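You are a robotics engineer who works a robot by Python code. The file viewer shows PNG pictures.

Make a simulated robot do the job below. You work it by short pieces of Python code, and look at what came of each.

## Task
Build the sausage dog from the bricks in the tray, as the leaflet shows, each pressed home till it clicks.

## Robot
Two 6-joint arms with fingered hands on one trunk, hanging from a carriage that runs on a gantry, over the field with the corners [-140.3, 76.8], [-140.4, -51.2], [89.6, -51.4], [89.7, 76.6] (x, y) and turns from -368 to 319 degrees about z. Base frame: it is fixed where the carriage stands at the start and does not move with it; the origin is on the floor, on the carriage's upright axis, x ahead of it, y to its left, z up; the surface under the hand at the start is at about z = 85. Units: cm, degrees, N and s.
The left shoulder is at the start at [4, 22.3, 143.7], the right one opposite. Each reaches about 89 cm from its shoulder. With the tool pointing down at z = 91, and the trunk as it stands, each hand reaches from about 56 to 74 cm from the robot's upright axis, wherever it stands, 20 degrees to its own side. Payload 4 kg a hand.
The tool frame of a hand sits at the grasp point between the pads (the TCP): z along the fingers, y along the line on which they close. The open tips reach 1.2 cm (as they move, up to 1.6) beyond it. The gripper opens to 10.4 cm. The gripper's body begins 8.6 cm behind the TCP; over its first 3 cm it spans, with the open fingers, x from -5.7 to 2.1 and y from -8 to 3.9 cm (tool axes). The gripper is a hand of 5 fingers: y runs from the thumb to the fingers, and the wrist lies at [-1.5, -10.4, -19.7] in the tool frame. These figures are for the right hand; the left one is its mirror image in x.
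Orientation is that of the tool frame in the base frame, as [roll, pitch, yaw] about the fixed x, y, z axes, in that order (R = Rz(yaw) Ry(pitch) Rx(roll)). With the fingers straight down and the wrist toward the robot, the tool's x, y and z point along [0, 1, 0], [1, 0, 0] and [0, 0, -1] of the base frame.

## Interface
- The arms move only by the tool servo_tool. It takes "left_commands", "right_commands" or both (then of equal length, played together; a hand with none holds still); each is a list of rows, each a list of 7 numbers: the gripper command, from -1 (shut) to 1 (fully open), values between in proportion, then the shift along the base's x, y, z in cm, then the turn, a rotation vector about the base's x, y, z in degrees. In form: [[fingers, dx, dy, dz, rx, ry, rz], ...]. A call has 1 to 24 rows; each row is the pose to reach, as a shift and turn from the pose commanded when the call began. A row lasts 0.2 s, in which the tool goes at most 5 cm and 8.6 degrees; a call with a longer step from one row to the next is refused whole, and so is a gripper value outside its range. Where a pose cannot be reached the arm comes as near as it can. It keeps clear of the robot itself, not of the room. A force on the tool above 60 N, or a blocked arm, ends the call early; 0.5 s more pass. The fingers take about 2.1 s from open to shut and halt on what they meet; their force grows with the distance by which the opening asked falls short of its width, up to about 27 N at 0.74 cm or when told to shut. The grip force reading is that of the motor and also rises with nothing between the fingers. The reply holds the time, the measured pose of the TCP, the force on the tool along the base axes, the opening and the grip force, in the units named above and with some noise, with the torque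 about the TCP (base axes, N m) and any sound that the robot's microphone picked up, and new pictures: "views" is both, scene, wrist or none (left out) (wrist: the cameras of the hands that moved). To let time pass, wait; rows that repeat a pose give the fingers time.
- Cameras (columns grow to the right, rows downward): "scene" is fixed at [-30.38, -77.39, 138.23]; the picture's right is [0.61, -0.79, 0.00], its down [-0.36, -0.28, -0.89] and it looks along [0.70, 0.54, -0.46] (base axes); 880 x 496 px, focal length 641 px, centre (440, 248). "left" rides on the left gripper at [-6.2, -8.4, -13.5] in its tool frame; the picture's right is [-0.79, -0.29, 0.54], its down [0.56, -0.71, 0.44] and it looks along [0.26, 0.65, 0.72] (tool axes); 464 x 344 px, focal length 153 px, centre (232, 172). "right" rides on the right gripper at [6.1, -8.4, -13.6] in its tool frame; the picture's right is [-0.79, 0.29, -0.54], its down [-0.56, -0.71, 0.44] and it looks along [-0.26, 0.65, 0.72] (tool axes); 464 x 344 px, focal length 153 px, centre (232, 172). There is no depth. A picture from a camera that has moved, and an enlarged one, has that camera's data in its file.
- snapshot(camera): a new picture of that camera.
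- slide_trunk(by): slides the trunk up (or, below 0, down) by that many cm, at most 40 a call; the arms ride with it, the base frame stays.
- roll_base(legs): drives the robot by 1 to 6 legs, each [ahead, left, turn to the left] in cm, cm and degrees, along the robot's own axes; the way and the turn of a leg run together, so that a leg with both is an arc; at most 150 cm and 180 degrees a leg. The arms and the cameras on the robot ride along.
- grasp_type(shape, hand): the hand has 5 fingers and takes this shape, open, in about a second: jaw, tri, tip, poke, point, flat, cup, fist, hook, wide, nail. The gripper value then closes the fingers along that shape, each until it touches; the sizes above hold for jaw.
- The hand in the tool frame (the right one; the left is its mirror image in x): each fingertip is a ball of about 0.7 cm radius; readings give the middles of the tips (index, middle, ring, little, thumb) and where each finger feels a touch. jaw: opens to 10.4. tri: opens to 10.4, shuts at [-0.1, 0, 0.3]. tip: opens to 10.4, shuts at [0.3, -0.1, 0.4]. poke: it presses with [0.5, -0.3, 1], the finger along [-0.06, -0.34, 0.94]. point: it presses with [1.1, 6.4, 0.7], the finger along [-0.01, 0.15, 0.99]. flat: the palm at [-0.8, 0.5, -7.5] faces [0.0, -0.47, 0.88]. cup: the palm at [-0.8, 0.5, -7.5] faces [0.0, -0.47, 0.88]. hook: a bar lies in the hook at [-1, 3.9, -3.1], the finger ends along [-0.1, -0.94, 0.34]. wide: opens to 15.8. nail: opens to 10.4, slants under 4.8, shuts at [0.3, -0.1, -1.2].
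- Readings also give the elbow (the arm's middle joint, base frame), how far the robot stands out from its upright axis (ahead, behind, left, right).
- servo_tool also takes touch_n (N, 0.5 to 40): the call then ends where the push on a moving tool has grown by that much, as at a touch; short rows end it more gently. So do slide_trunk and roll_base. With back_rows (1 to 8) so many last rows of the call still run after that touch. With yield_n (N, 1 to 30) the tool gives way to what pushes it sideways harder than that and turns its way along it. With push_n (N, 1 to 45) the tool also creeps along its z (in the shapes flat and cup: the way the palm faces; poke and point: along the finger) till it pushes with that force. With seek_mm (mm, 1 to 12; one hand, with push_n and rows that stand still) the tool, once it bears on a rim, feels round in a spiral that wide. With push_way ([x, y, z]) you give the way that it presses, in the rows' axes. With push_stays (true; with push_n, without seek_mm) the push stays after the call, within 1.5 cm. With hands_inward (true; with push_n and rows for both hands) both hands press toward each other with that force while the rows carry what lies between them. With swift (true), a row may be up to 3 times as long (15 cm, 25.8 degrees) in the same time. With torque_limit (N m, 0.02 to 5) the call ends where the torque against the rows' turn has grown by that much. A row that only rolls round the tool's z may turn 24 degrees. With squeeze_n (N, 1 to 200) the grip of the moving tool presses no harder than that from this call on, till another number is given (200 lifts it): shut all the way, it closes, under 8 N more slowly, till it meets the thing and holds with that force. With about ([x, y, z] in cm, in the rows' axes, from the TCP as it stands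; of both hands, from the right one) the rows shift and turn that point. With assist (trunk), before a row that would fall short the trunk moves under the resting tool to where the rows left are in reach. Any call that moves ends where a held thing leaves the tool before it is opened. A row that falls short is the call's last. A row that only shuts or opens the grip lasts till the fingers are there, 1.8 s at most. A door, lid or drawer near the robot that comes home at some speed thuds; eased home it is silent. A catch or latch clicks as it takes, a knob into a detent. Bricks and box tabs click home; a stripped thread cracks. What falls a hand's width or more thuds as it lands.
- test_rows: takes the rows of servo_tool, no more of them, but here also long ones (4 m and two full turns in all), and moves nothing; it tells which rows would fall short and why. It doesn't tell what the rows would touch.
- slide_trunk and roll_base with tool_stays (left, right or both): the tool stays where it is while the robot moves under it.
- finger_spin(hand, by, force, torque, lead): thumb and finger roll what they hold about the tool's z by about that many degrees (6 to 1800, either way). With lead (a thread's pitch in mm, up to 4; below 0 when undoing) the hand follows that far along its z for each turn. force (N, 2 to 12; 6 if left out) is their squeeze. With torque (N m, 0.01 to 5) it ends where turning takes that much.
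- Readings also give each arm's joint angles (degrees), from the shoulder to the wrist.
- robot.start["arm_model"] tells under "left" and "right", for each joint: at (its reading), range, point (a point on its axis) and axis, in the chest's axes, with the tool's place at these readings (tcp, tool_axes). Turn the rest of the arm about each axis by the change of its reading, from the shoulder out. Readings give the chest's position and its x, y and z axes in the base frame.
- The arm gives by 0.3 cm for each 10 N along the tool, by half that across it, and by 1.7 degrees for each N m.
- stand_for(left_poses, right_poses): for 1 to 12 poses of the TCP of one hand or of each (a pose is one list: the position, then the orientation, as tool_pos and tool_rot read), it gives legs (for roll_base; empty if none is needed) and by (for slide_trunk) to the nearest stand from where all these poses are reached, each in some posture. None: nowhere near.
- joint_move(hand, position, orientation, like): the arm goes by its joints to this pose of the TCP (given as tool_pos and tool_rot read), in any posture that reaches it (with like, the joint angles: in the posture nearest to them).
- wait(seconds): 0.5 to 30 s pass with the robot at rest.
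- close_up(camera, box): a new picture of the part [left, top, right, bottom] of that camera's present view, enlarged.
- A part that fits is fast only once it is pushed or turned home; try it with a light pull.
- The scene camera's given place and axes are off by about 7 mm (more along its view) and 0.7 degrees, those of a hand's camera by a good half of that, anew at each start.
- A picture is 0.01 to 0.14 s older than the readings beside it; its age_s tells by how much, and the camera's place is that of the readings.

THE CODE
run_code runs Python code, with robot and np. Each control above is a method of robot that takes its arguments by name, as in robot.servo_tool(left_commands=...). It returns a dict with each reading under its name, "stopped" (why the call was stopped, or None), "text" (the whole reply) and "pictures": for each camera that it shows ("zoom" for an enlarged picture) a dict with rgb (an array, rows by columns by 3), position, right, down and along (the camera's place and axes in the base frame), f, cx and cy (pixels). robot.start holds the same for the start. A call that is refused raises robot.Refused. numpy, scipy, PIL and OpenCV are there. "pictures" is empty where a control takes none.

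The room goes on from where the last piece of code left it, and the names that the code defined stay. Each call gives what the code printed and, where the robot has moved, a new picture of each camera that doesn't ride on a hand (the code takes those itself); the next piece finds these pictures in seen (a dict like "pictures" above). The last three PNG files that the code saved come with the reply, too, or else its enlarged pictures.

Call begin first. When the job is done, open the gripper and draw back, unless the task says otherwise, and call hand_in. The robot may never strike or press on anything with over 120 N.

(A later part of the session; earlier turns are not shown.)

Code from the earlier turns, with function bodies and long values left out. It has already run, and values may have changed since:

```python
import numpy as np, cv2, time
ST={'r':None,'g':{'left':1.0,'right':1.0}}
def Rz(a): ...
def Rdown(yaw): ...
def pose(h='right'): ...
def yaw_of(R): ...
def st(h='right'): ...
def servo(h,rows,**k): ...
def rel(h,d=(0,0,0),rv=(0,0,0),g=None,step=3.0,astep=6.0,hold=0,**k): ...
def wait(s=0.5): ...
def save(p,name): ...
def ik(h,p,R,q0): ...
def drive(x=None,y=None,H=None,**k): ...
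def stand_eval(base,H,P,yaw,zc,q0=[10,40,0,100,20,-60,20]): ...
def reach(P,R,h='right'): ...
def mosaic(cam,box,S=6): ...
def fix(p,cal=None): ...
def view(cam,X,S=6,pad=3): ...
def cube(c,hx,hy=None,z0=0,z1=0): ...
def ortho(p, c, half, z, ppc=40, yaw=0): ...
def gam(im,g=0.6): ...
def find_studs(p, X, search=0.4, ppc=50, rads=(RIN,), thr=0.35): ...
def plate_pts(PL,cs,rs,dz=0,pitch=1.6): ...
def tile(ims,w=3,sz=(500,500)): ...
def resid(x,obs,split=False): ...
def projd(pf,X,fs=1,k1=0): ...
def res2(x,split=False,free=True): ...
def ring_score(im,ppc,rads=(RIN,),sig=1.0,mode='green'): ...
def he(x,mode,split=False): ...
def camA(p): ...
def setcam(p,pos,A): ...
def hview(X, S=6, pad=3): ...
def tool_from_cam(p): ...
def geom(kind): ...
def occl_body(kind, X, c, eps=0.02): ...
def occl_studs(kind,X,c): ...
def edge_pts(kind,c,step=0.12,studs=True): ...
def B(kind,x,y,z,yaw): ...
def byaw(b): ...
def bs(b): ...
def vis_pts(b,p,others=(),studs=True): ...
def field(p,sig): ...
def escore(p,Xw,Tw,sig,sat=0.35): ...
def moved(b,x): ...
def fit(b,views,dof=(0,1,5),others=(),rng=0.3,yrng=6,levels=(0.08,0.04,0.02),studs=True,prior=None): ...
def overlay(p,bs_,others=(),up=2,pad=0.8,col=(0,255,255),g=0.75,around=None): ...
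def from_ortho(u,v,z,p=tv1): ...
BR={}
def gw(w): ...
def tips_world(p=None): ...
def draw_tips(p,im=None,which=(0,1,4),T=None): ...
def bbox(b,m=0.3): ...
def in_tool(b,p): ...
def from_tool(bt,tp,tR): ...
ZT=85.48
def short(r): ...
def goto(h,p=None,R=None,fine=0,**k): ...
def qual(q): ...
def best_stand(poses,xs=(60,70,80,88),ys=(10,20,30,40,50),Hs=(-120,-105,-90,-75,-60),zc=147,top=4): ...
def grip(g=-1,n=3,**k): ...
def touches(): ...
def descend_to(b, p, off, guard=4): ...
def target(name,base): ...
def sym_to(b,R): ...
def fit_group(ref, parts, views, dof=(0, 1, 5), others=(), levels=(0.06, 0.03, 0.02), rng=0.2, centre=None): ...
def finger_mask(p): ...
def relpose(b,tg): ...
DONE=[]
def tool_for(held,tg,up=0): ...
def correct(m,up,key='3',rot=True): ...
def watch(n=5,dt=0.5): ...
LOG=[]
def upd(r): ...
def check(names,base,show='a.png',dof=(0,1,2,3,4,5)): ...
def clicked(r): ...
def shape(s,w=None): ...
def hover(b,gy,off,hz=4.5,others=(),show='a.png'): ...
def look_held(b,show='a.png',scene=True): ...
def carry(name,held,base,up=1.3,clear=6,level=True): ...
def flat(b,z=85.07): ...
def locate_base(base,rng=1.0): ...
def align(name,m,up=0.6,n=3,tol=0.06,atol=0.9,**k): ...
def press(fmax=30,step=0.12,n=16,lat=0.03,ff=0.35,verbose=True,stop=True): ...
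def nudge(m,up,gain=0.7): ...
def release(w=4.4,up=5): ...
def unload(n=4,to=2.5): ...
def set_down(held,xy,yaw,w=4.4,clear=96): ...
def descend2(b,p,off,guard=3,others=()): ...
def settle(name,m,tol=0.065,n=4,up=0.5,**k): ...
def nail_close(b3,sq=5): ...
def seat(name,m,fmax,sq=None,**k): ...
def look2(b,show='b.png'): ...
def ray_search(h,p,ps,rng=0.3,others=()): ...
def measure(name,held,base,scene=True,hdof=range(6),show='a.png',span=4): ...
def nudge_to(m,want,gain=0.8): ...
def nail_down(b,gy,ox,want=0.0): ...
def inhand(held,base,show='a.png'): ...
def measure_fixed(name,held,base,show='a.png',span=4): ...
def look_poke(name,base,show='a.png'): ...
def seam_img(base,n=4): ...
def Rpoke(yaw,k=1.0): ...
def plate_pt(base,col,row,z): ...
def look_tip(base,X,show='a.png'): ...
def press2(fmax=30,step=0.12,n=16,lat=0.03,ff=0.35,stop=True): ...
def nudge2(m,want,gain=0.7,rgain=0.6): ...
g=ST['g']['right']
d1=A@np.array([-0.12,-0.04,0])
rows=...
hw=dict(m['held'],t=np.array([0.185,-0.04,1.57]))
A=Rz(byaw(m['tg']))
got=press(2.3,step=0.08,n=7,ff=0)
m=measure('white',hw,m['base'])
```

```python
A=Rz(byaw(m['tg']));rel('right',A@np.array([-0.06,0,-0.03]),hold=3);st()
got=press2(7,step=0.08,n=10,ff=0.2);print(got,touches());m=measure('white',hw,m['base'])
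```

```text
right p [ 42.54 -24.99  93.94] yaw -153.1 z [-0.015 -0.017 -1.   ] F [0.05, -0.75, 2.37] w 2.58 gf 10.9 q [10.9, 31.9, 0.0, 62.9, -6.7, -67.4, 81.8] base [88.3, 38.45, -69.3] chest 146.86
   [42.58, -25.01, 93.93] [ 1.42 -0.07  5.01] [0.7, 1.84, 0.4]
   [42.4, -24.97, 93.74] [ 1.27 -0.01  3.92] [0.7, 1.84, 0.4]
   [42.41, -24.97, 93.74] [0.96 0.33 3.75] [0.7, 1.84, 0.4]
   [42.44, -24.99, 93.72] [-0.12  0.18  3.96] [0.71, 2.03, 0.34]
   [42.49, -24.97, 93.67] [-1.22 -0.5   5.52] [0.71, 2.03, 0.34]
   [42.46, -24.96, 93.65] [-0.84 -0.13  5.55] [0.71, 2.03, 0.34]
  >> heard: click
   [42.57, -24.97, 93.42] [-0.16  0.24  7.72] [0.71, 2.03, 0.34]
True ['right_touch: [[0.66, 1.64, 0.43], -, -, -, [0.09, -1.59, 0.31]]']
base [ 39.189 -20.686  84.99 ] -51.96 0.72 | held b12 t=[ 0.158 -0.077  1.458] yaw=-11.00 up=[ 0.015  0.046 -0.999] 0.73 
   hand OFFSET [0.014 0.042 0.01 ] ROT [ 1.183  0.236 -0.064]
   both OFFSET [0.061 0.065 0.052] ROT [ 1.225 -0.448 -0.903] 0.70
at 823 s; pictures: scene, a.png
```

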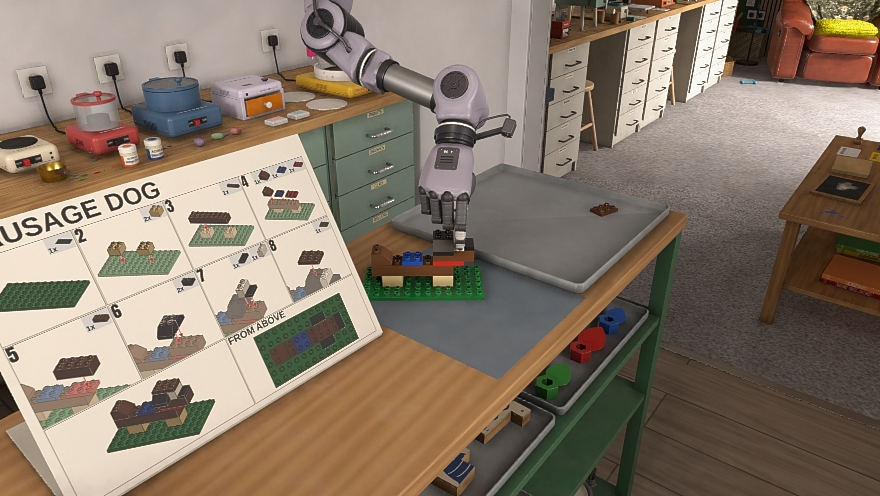

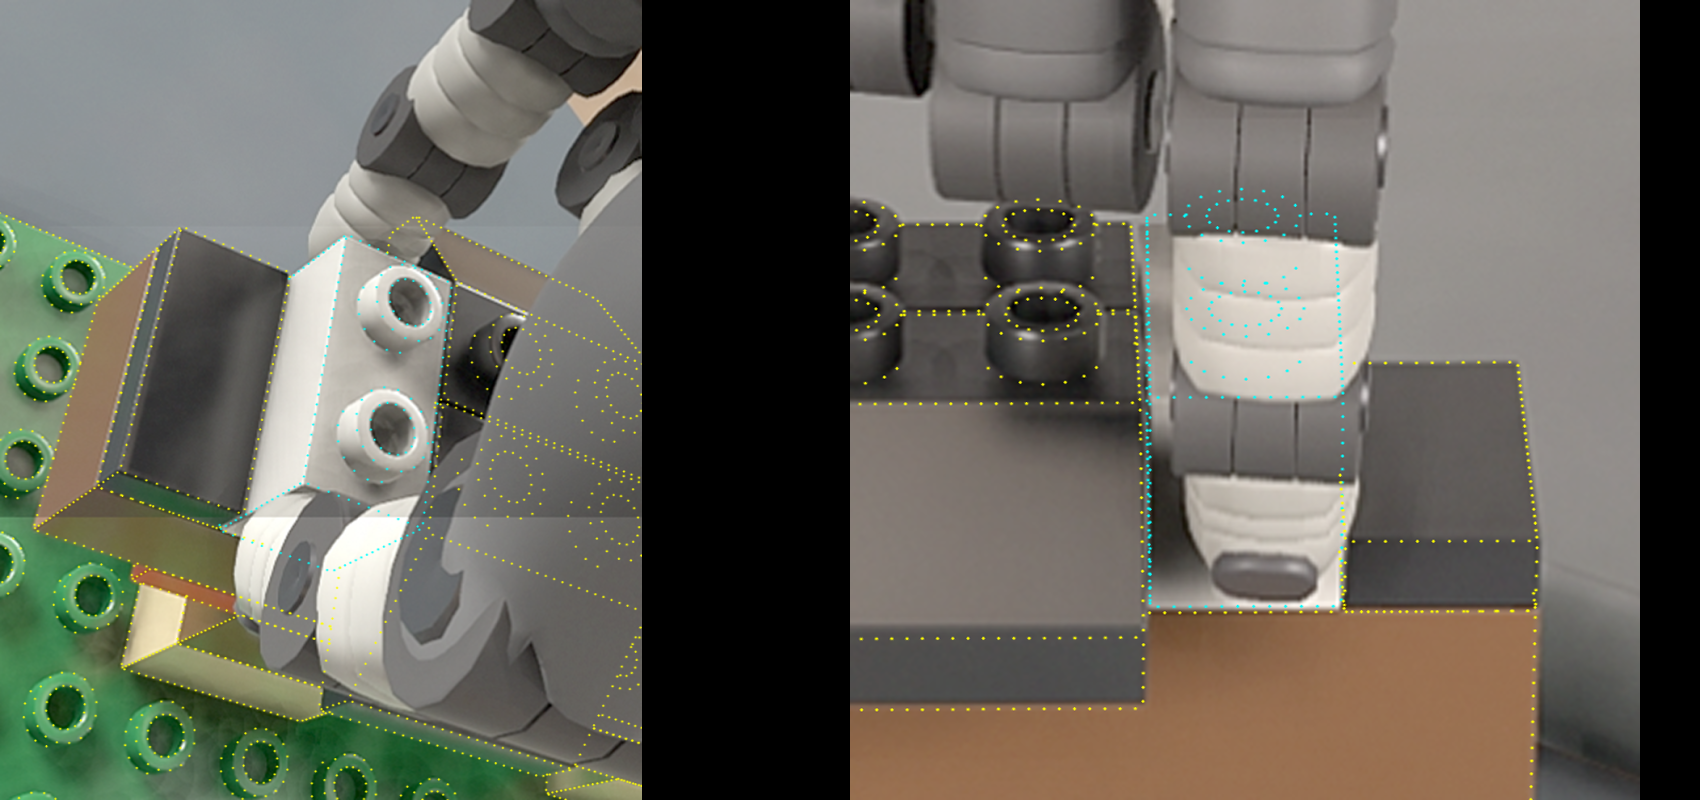

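```python
n0=len(LOG);release(4.2,5);st()
c=check(['white'],flat(m['base']));print([l for t in LOG[n0:] for l in t.split('\n') if 'heard' in l])
DONE.append('white');base=flat(c['base']);save(seam_img(base),'b.png')
```

```text
right p [ 42.45 -24.79  98.52] yaw -153.1 z [-0.016 -0.016 -1.   ] F [-0.06, -0.12, 0.2] w 4.18 gf 0.1 q [8.5, 35.7, 0.0, 72.8, -2.4, -75.4, 80.8] base [88.3, 38.45, -69.3] chest 146.86
base base t=[ 39.205 -20.678  85.104] yaw=-51.97 up=[-0.002 -0.001  1.   ] 0.69
white OFFSET [0.057 0.01  0.014] ROT [ 0.125 -0.827 -0.207] 0.74
[]
at 829 s; pictures: scene, a.png, b.png
```

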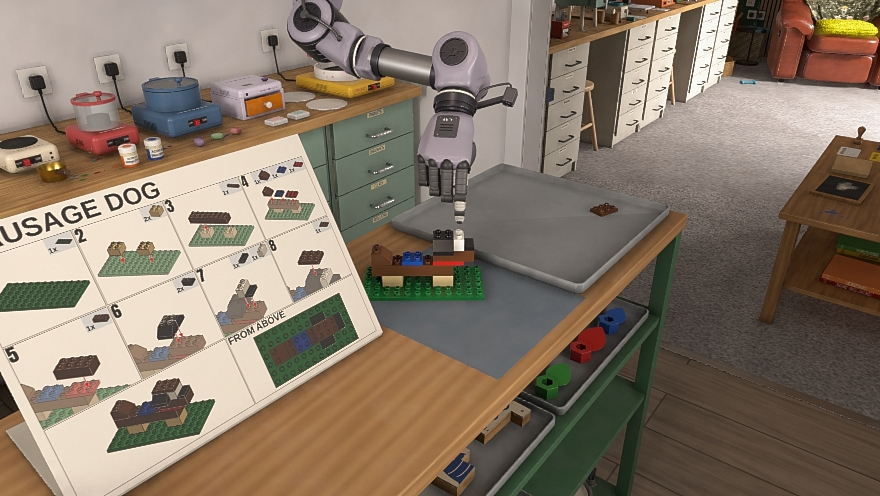

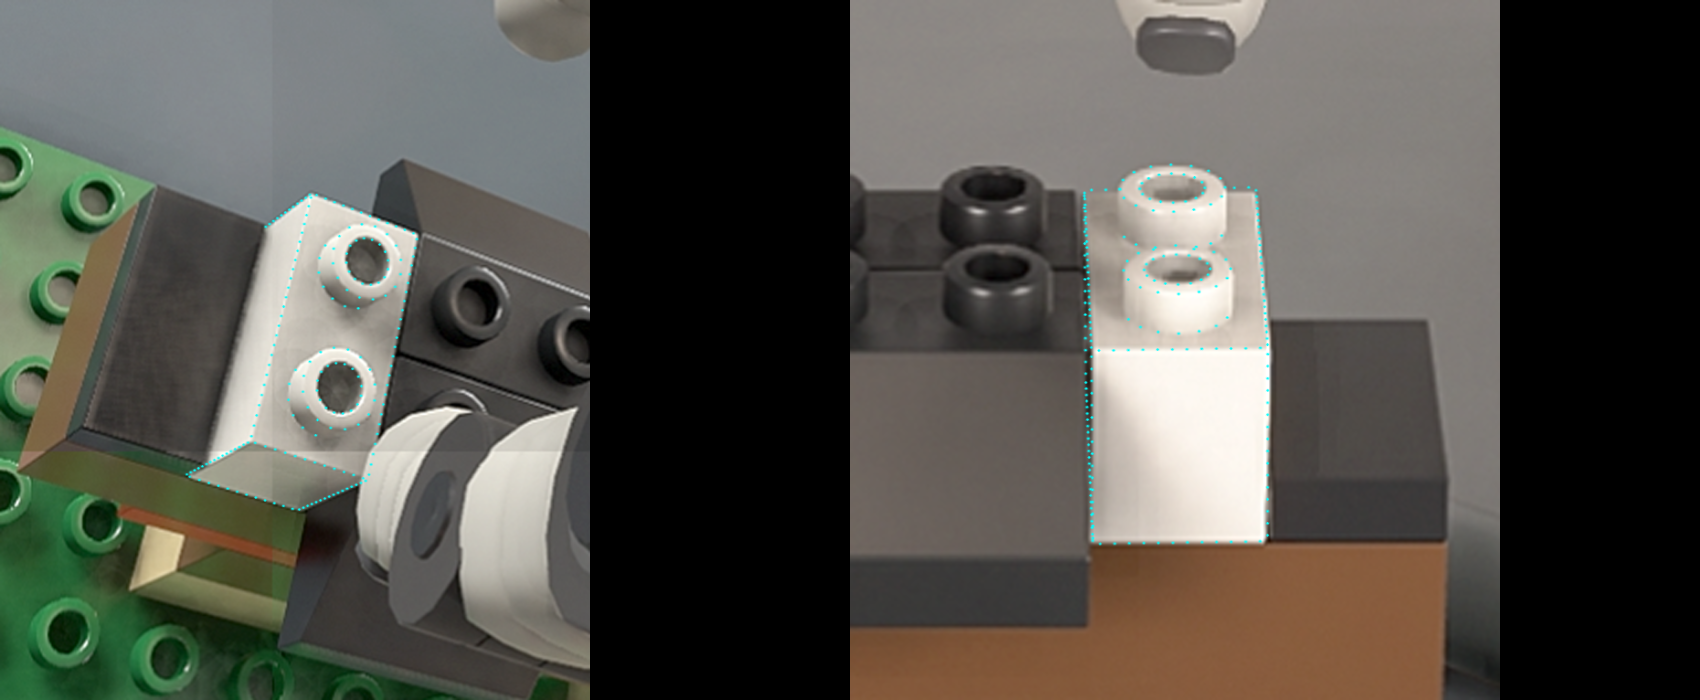

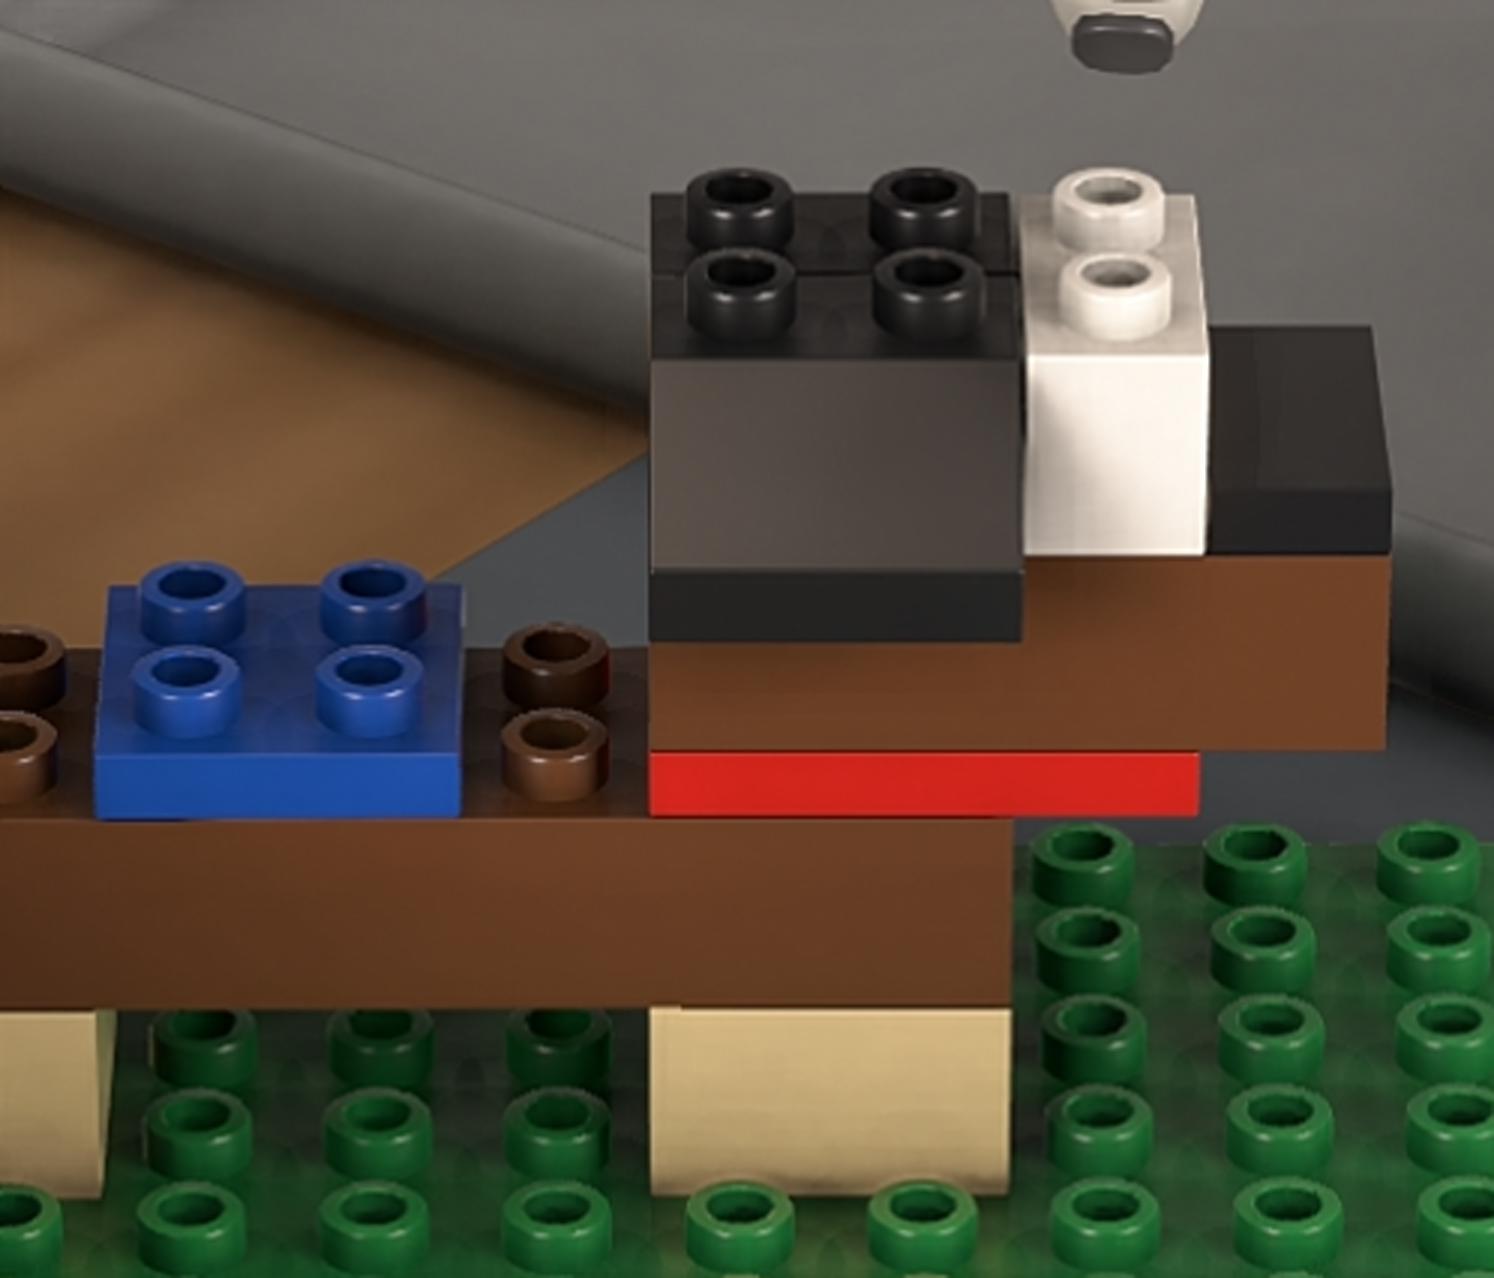

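```python
z=mosaic('scene',[210,205,360,395],S=6);save(z,'a.png')
z=mosaic('scene',[95,370,225,460],S=6);save(cv2.resize(z['rgb'],None,fx=1.5,fy=1.5,interpolation=cv2.INTER_CUBIC),'b.png')
b=BR['cap'];gy=byaw(b)-90;print(gy)
for stn in [(88,30,-50),(88,30,-55),(88,30,-60),(88,34,-52),(88,26,-52),(88,38,-55),(88,30,-69)]:
    print(stn,stand_eval(stn[:2],stn[2],[b['t'][0],b['t'][1],85.3],gy,146.8))
```

```text
-107.31780574095576
(88, 30, -50) (array([  1.,  11.,   0.,  72., -25., -56.,  70.]), np.float64(0.0), 34, array([ 71.,   6., 113.]), array([ 84., -22., 105.]))
(88, 30, -55) (array([  6.,   6.,   0.,  68., -29., -54.,  66.]), np.float64(0.0), 29, array([ 73.,   7., 113.]), array([ 84., -22., 105.]))
(88, 30, -60) (array([ 10.,   2.,   0.,  63., -32., -51.,  63.]), np.float64(0.0), 25, array([ 74.,   7., 114.]), array([ 84., -22., 105.]))
(88, 34, -52) (array([  9.,  11.,   0.,  62., -25., -52.,  68.]), np.float64(0.0), 34, array([ 73.,   6., 114.]), array([ 84., -22., 105.]))
(88, 26, -52) (array([ -3.,   6.,   0.,  78., -29., -57.,  69.]), np.float64(0.0), 29, array([ 71.,   6., 112.]), array([ 84., -22., 105.]))
(88, 38, -55) (array([ 20.,  10.,   0.,  47., -27., -46.,  66.]), np.float64(0.0), 33, array([ 76.,   7., 116.]), array([ 84., -22., 105.]))
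(88, 30, -69) (array([ 18.,  -6.,   0.,  52., -40., -46.,  61.]), np.float64(0.0), 17, array([ 77.,   7., 115.]), array([ 84., -22., 105.]))
at 829 s; pictures: a.png, b.png
```

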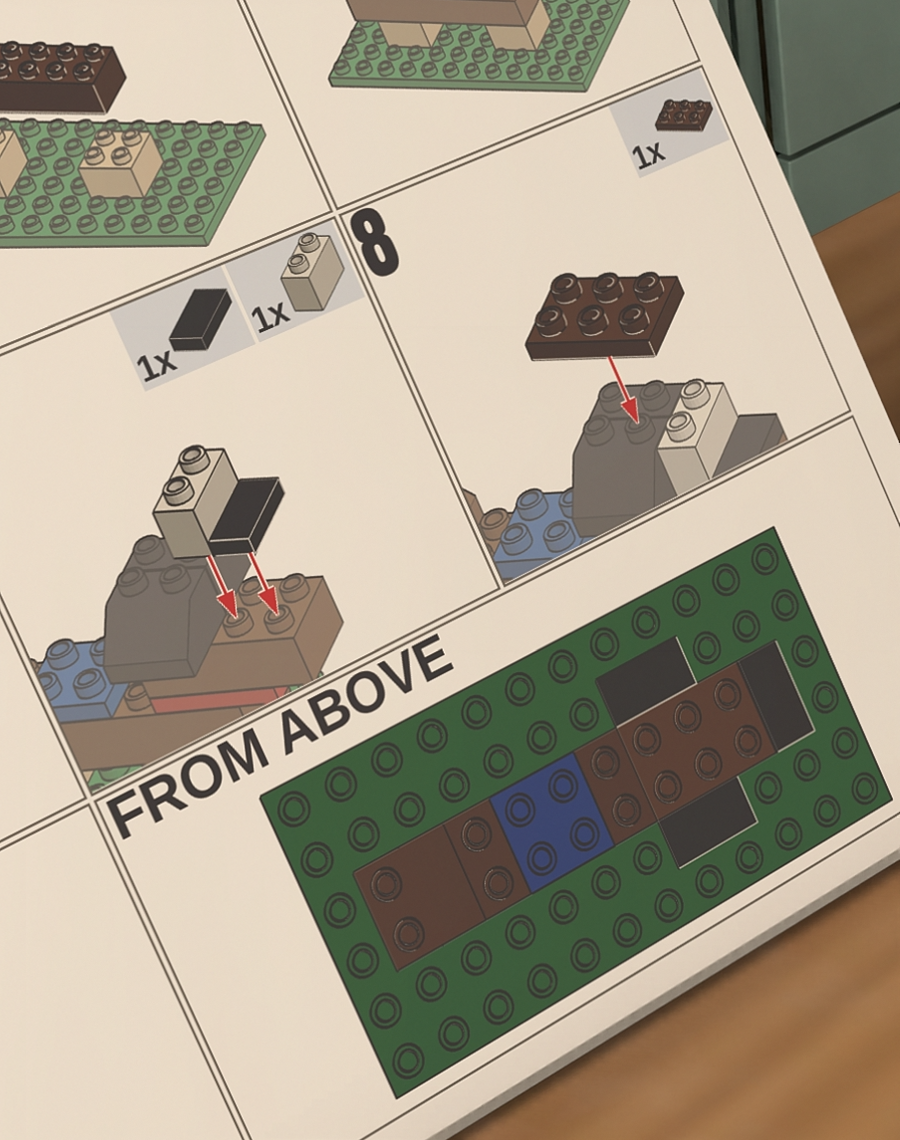

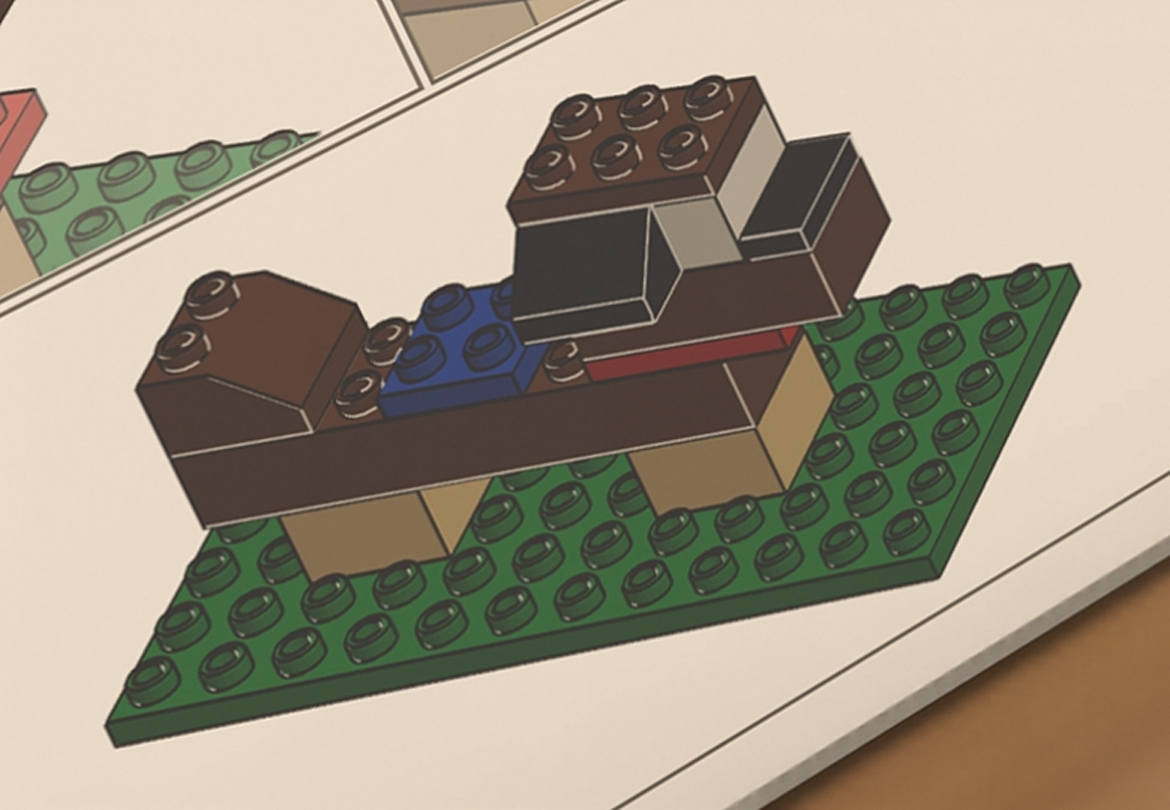

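```python
goto('right',[pose()[0][0],pose()[0][1],103]);goto('right',[52,-27,103],Rdown(-125));shape('nail',4.3);wait()
drive(88,34,-52);wait();st()
b2,p=hover(b,gy,[0.3,-0.03,0],hz=4.0);st();print(ST['r']['right_fingertips'])
```

```text
right p [ 72.24 -38.99 102.79] yaw -107.8 z [-0.002 -0.001 -1.   ] F [-0.05, 0.3, 0.24] w 4.08 gf 0.1 q [7.8, 33.4, 0.0, 87.7, 2.6, -74.6, 56.7] base [87.59, 34.3, -52.2] chest 146.75
p23 t=[ 82.514 -31.916  85.564] yaw=-17.37 up=[0. 0. 1.] 0.68 | in tool p23 t=[ 0.272 -0.137  3.864] yaw=0.02 up=[ 0.003  0.    -1.   ]
right p [ 82.17 -32.02  89.41] yaw -107.4 z [ 0.005 -0.002 -1.   ] F [0.05, 0.45, -0.05] w 4.08 gf 0.1 q [7.7, 11.5, 0.0, 72.4, -21.3, -59.7, 63.2] base [87.58, 34.29, -52.2] chest 146.75
[[0.74, 2.81, -1.17], [-0.99, -0.41, -4.68], [-2.53, -0.84, -5.62], [-4.2, -0.99, -6.26], [0.1, -2.82, -1.31]]
at 841 s; pictures: scene, a.png
```

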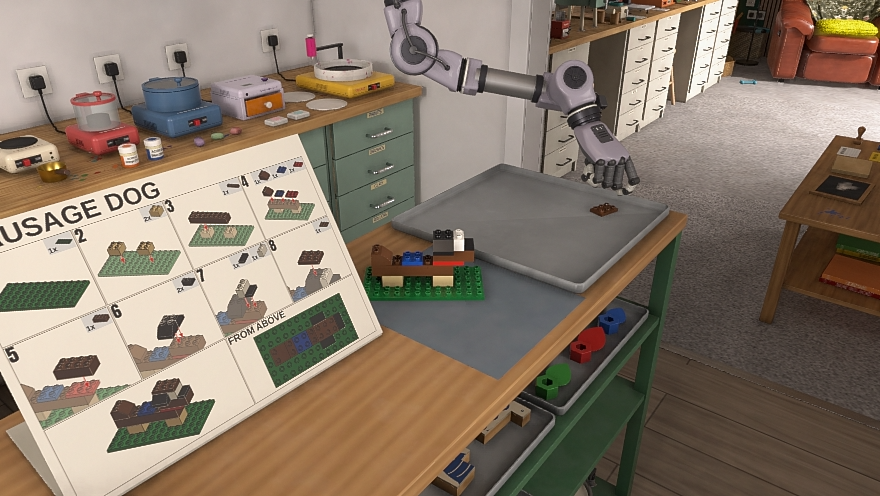

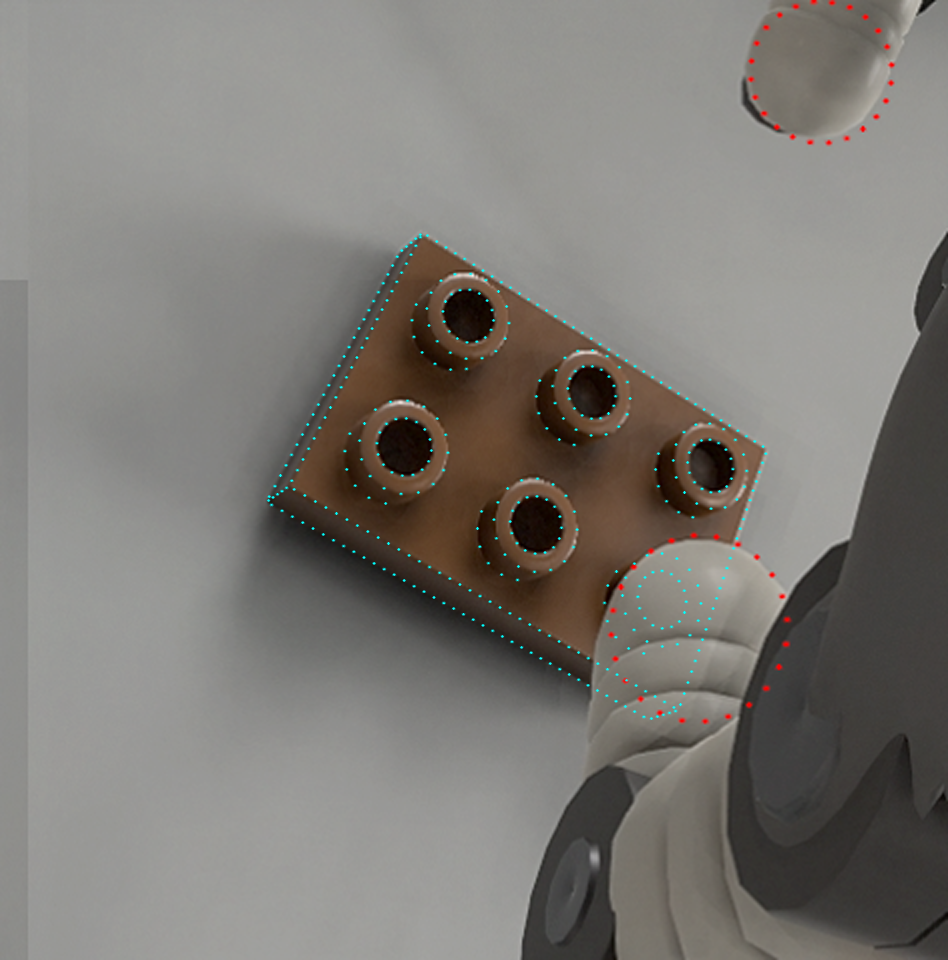

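```python
b3=nail_down(flat(b2,ZT),gy-3,0.3,want=-3.0);print(touches())
```

```text
p23 t=[ 82.61  -31.807  85.637] yaw=-17.35 up=[0. 0. 1.] 0.68 | in tool p23 t=[ 0.298 -0.121  2.071] yaw=-2.89 up=[ 0.001 -0.    -1.   ]
p23 t=[0.308 0.098 0.151] yaw=-2.87 up=[ 0.001  0.    -1.   ]
STOPPED: stopped in row 12 (right hand): the force on the tool changed by as much as was asked; the commanded pose now lies on the row's line, as far along as the tool got
right p [ 82.15 -31.85  84.98] yaw -110.3 z [ 0.002 -0.001 -1.   ] F [0.16, 0.15, 0.53] w 4.13 gf 0.1 q [10.5, 10.0, 0.0, 60.2, -26.4, -52.7, 70.7] base [87.58, 34.29, -52.2] chest 146.75
p23 t=[ 0.353 -0.063 -0.42 ] yaw=-2.81 up=[ 0.001  0.    -1.   ]
['right_touch: [[1.22, 2.4, -0.37], -, -, -, -]']
at 850 s; pictures: scene, a.png
```

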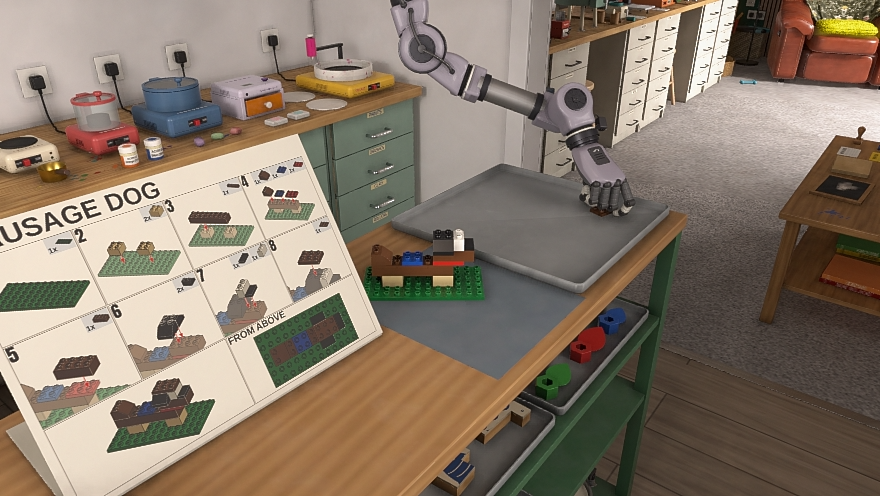

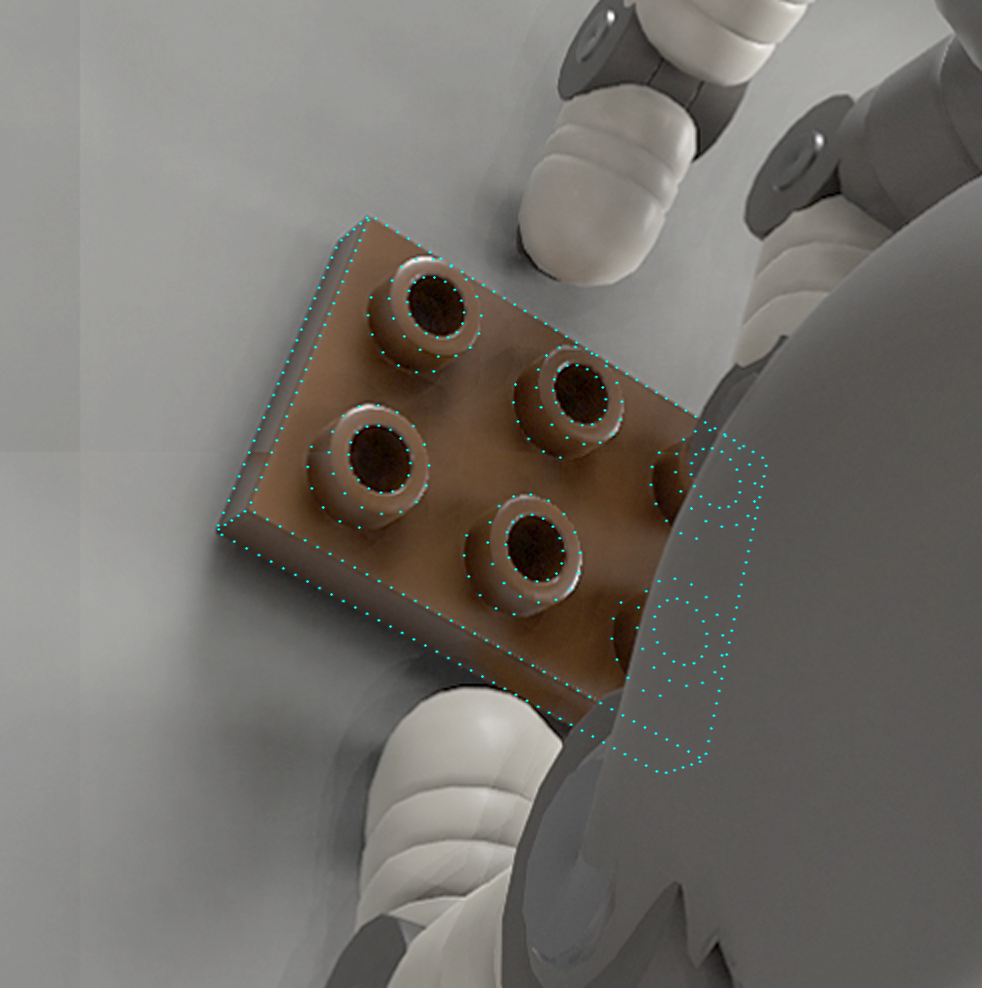

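```python
ht=nail_close(b3)
```

```text
['right_touch: [[1.16, 2.25, -0.52], -, -, -, [0.49, -2.54, -0.52]]']
right p [ 82.12 -31.92  84.94] yaw -110.3 z [-0.003 -0.008 -1.   ] F [-0.12, -0.19, 2.94] w 2.87 gf 5.2 q [10.5, 9.9, 0.0, 59.6, -27.3, -52.2, 71.3] base [87.58, 34.3, -52.2] chest 146.75
['right_touch: [[0.77, 1.43, -0.95], -, -, -, [0.09, -1.71, -0.99]]'] [[0.81, 1.93, -1.22], [-1.02, -0.36, -5.12], [-2.63, -0.72, -5.91], [-4.23, -1.01, -6.54], [0.13, -2.27, -1.39]]
right p [ 82.2  -31.9   86.56] yaw -110.3 z [-0.004 -0.006 -1.   ] F [0.02, 0.02, -0.13] w 2.44 gf 5.0 q [9.6, 10.2, 0.0, 63.9, -25.8, -55.3, 69.4] base [87.58, 34.29, -52.2] chest 146.75
held p23 t=[ 0.371 -0.249 -0.195] yaw=-7.35 up=[ 0.122  0.037 -0.992] 0.70 world p23 t=[ 82.61  -31.776  86.69 ] yaw=-12.95 up=[ 0.106 -0.071  0.992]
2.44 [[0.82, 1.77, -1.09], [-1.06, -0.27, -5.7], [-2.64, -0.56, -6.34], [-4.22, -0.82, -6.95], [0.02, -2.2, -1.26]] ['right_touch: [[0.35, 1.45, -0.47], -, -, -, [-0.43, -1.53, -0.66]]']
at 855 s; pictures: scene, b.png
```

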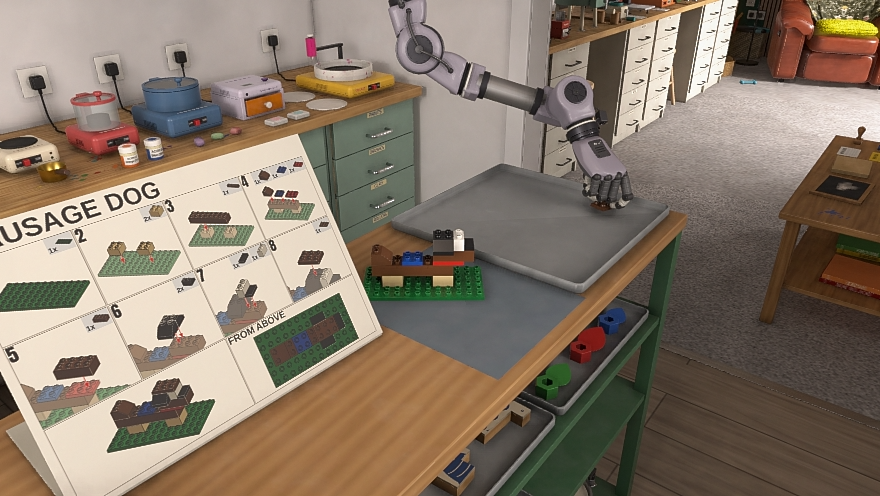

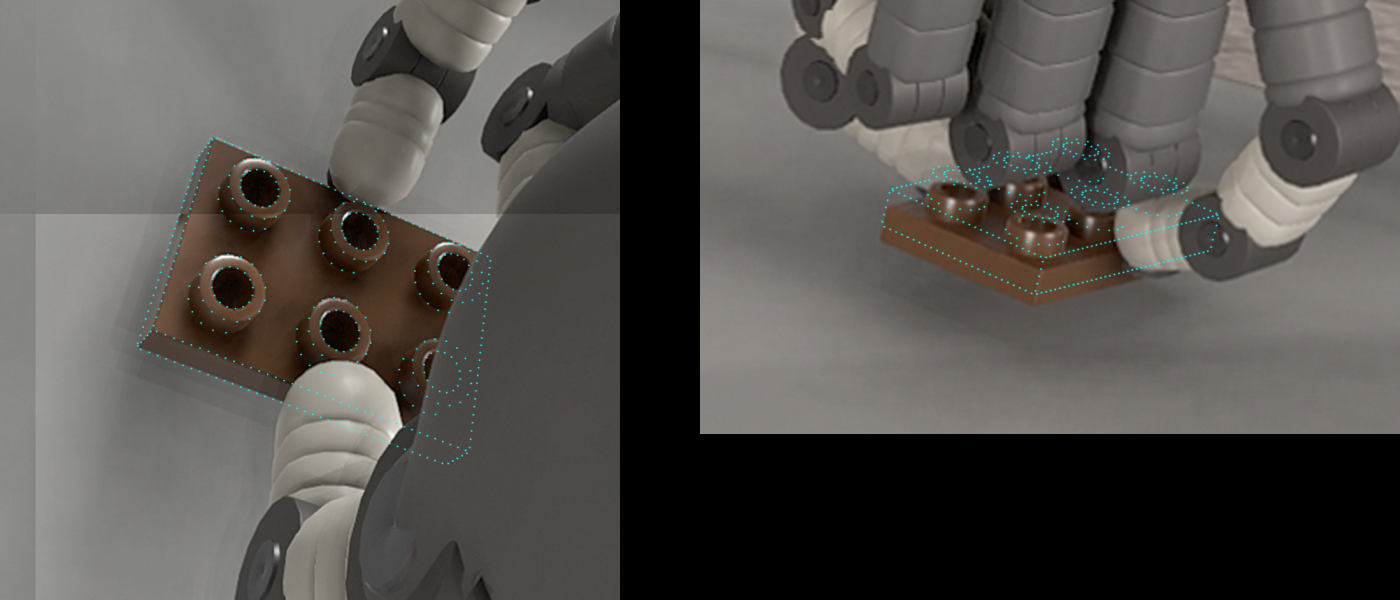

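```python
goto('right',[pose()[0][0]-3,pose()[0][1],102],step=2);drive(88.3,38.45,-69.3);wait();st();print(touches())
goto('right',[50,-27,102],Rdown(-148),step=2.5);wait()
tg=target('cap',base);P,R=tool_for(ht,tg,2.2);print(P,yaw_of(R),R[:,2],reach(P,R))
goto('right',[P[0],P[1],101],R,step=2);goto('right',P,R,fine=1,step=1.0,touch_n=3);wait();st();print(touches())
m=measure('cap',ht,base)
```

```text
right p [ 61.18 -22.53 101.78] yaw -127.2 z [-0.006 -0.005 -1.   ] F [0.16, -0.03, -0.02] w 2.43 gf 4.9 q [4.9, 19.3, 0.0, 97.1, -12.5, -82.2, 59.1] base [88.61, 38.33, -69.1] chest 146.92
['right_touch: [[0.37, 1.42, -0.63], -, -, -, [-0.29, -1.74, -0.54]]']
[ 41.272 -23.664  96.001] -149.28377149579572 [ 0.031 -0.124 -0.992] (array([ -2.,  39.,   0.,  76.,   1., -63.,  87.]), 0.0, 52, array([ 49.,  17., 120.]), array([ 49., -15., 115.]))
right p [ 41.38 -23.49  95.84] yaw -148.9 z [ 0.03  -0.12  -0.992] F [0.08, -0.07, 0.16] w 2.4 gf 4.9 q [-1.4, 39.0, 0.0, 75.7, 0.8, -62.7, 86.7] base [88.61, 38.34, -69.1] chest 146.92
['right_touch: [[0.48, 1.36, -0.52], -, -, -, [-0.4, -1.55, -0.58]]']
base [ 39.193 -20.611  85.033] -51.92 0.69 | held p23 t=[ 0.336 -0.163 -0.097] yaw=-7.43 up=[ 0.166  0.021 -0.986] 0.70 
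   hand OFFSET [0.057 0.04  2.033] ROT [-0.608  2.839  0.196]
   both OFFSET [0.084 0.077 2.1  ] ROT [-0.78   2.336  0.411] 0.65
at 867 s; pictures: scene, a.png
```

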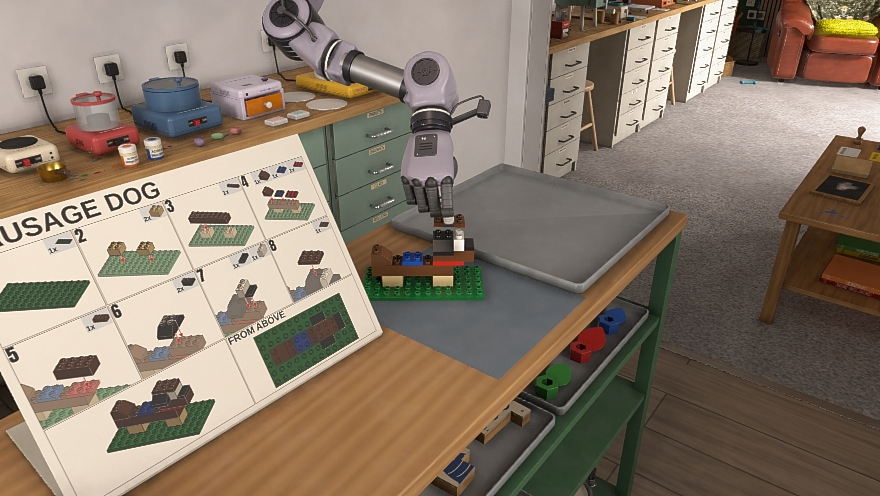

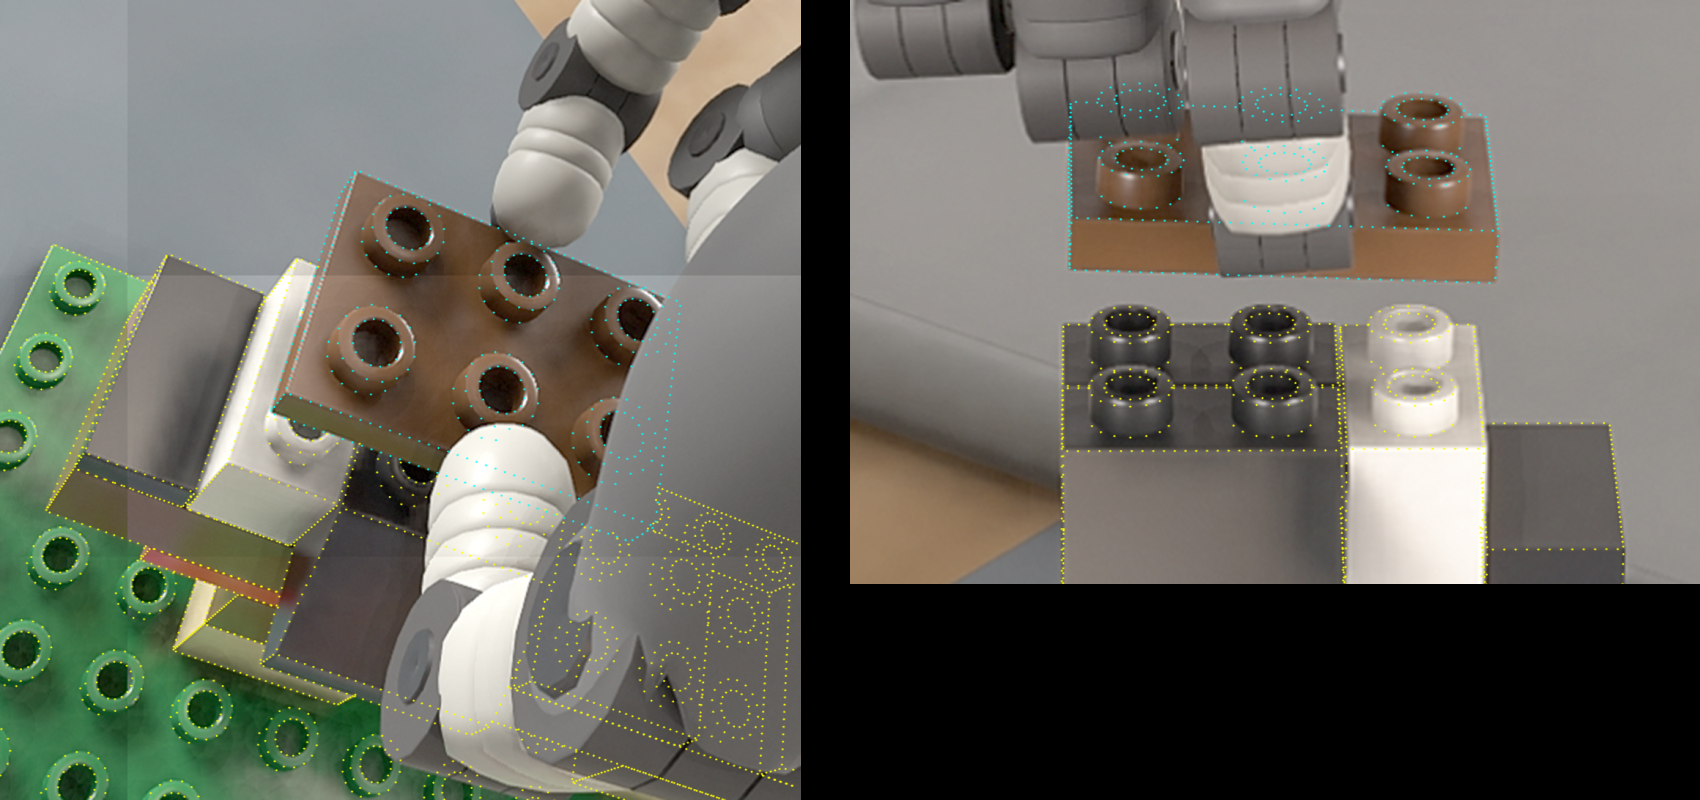

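```python
nudge(m,0.7,0.8);wait();m=measure('cap',m['held'],m['base'],show=None)
for i in range(5):
    if np.abs(m['d3'][:2]).max()<0.045 and np.abs(m['rv3']).max()<0.9 and m['d3'][2]<0.62:break
    nudge2(m,[0.0,0,0.5],0.65,0.7);wait();m=measure('cap',m['held'],m['base'])
st()
```

```text
base [ 39.25 -20.68  85.16] -51.99 0.67 | held p23 t=[ 0.351 -0.184 -0.124] yaw=-7.45 up=[ 0.166  0.025 -0.986] 0.71 
   hand OFFSET [ 0.015 -0.044  0.619] ROT [ 0.129  0.556 -0.199]
   both OFFSET [ 0.028 -0.032  0.647] ROT [-0.31   0.192 -0.069] 0.64
base [ 39.281 -20.683  85.137] -51.95 0.67 | held p23 t=[ 0.303 -0.211 -0.111] yaw=-8.45 up=[ 0.172  0.012 -0.985] 0.71 
   hand OFFSET [-0.033 -0.016  0.491] ROT [-0.559  1.016  0.723]
   both OFFSET [-0.011 -0.008  0.519] ROT [-1.228  0.399  1.047] 0.65
base [ 39.296 -20.675  85.104] -52.00 0.66 | held p23 t=[ 0.305 -0.215 -0.117] yaw=-8.45 up=[ 0.172  0.011 -0.985] 0.71 
   hand OFFSET [-0.015  0.013  0.596] ROT [ 0.439  0.455 -0.253]
   both OFFSET [0.    0.023 0.62 ] ROT [-0.341 -0.161 -0.043] 0.64
right p [ 41.45 -23.71  94.51] yaw -150.5 z [ 0.075 -0.143 -0.987] F [0.01, -0.1, 0.03] w 2.36 gf 5.3 q [-1.3, 38.6, 0.0, 73.2, 2.3, -59.4, 88.6] base [88.61, 38.34, -69.1] chest 146.92
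at 870 s; pictures: scene, a.png
```

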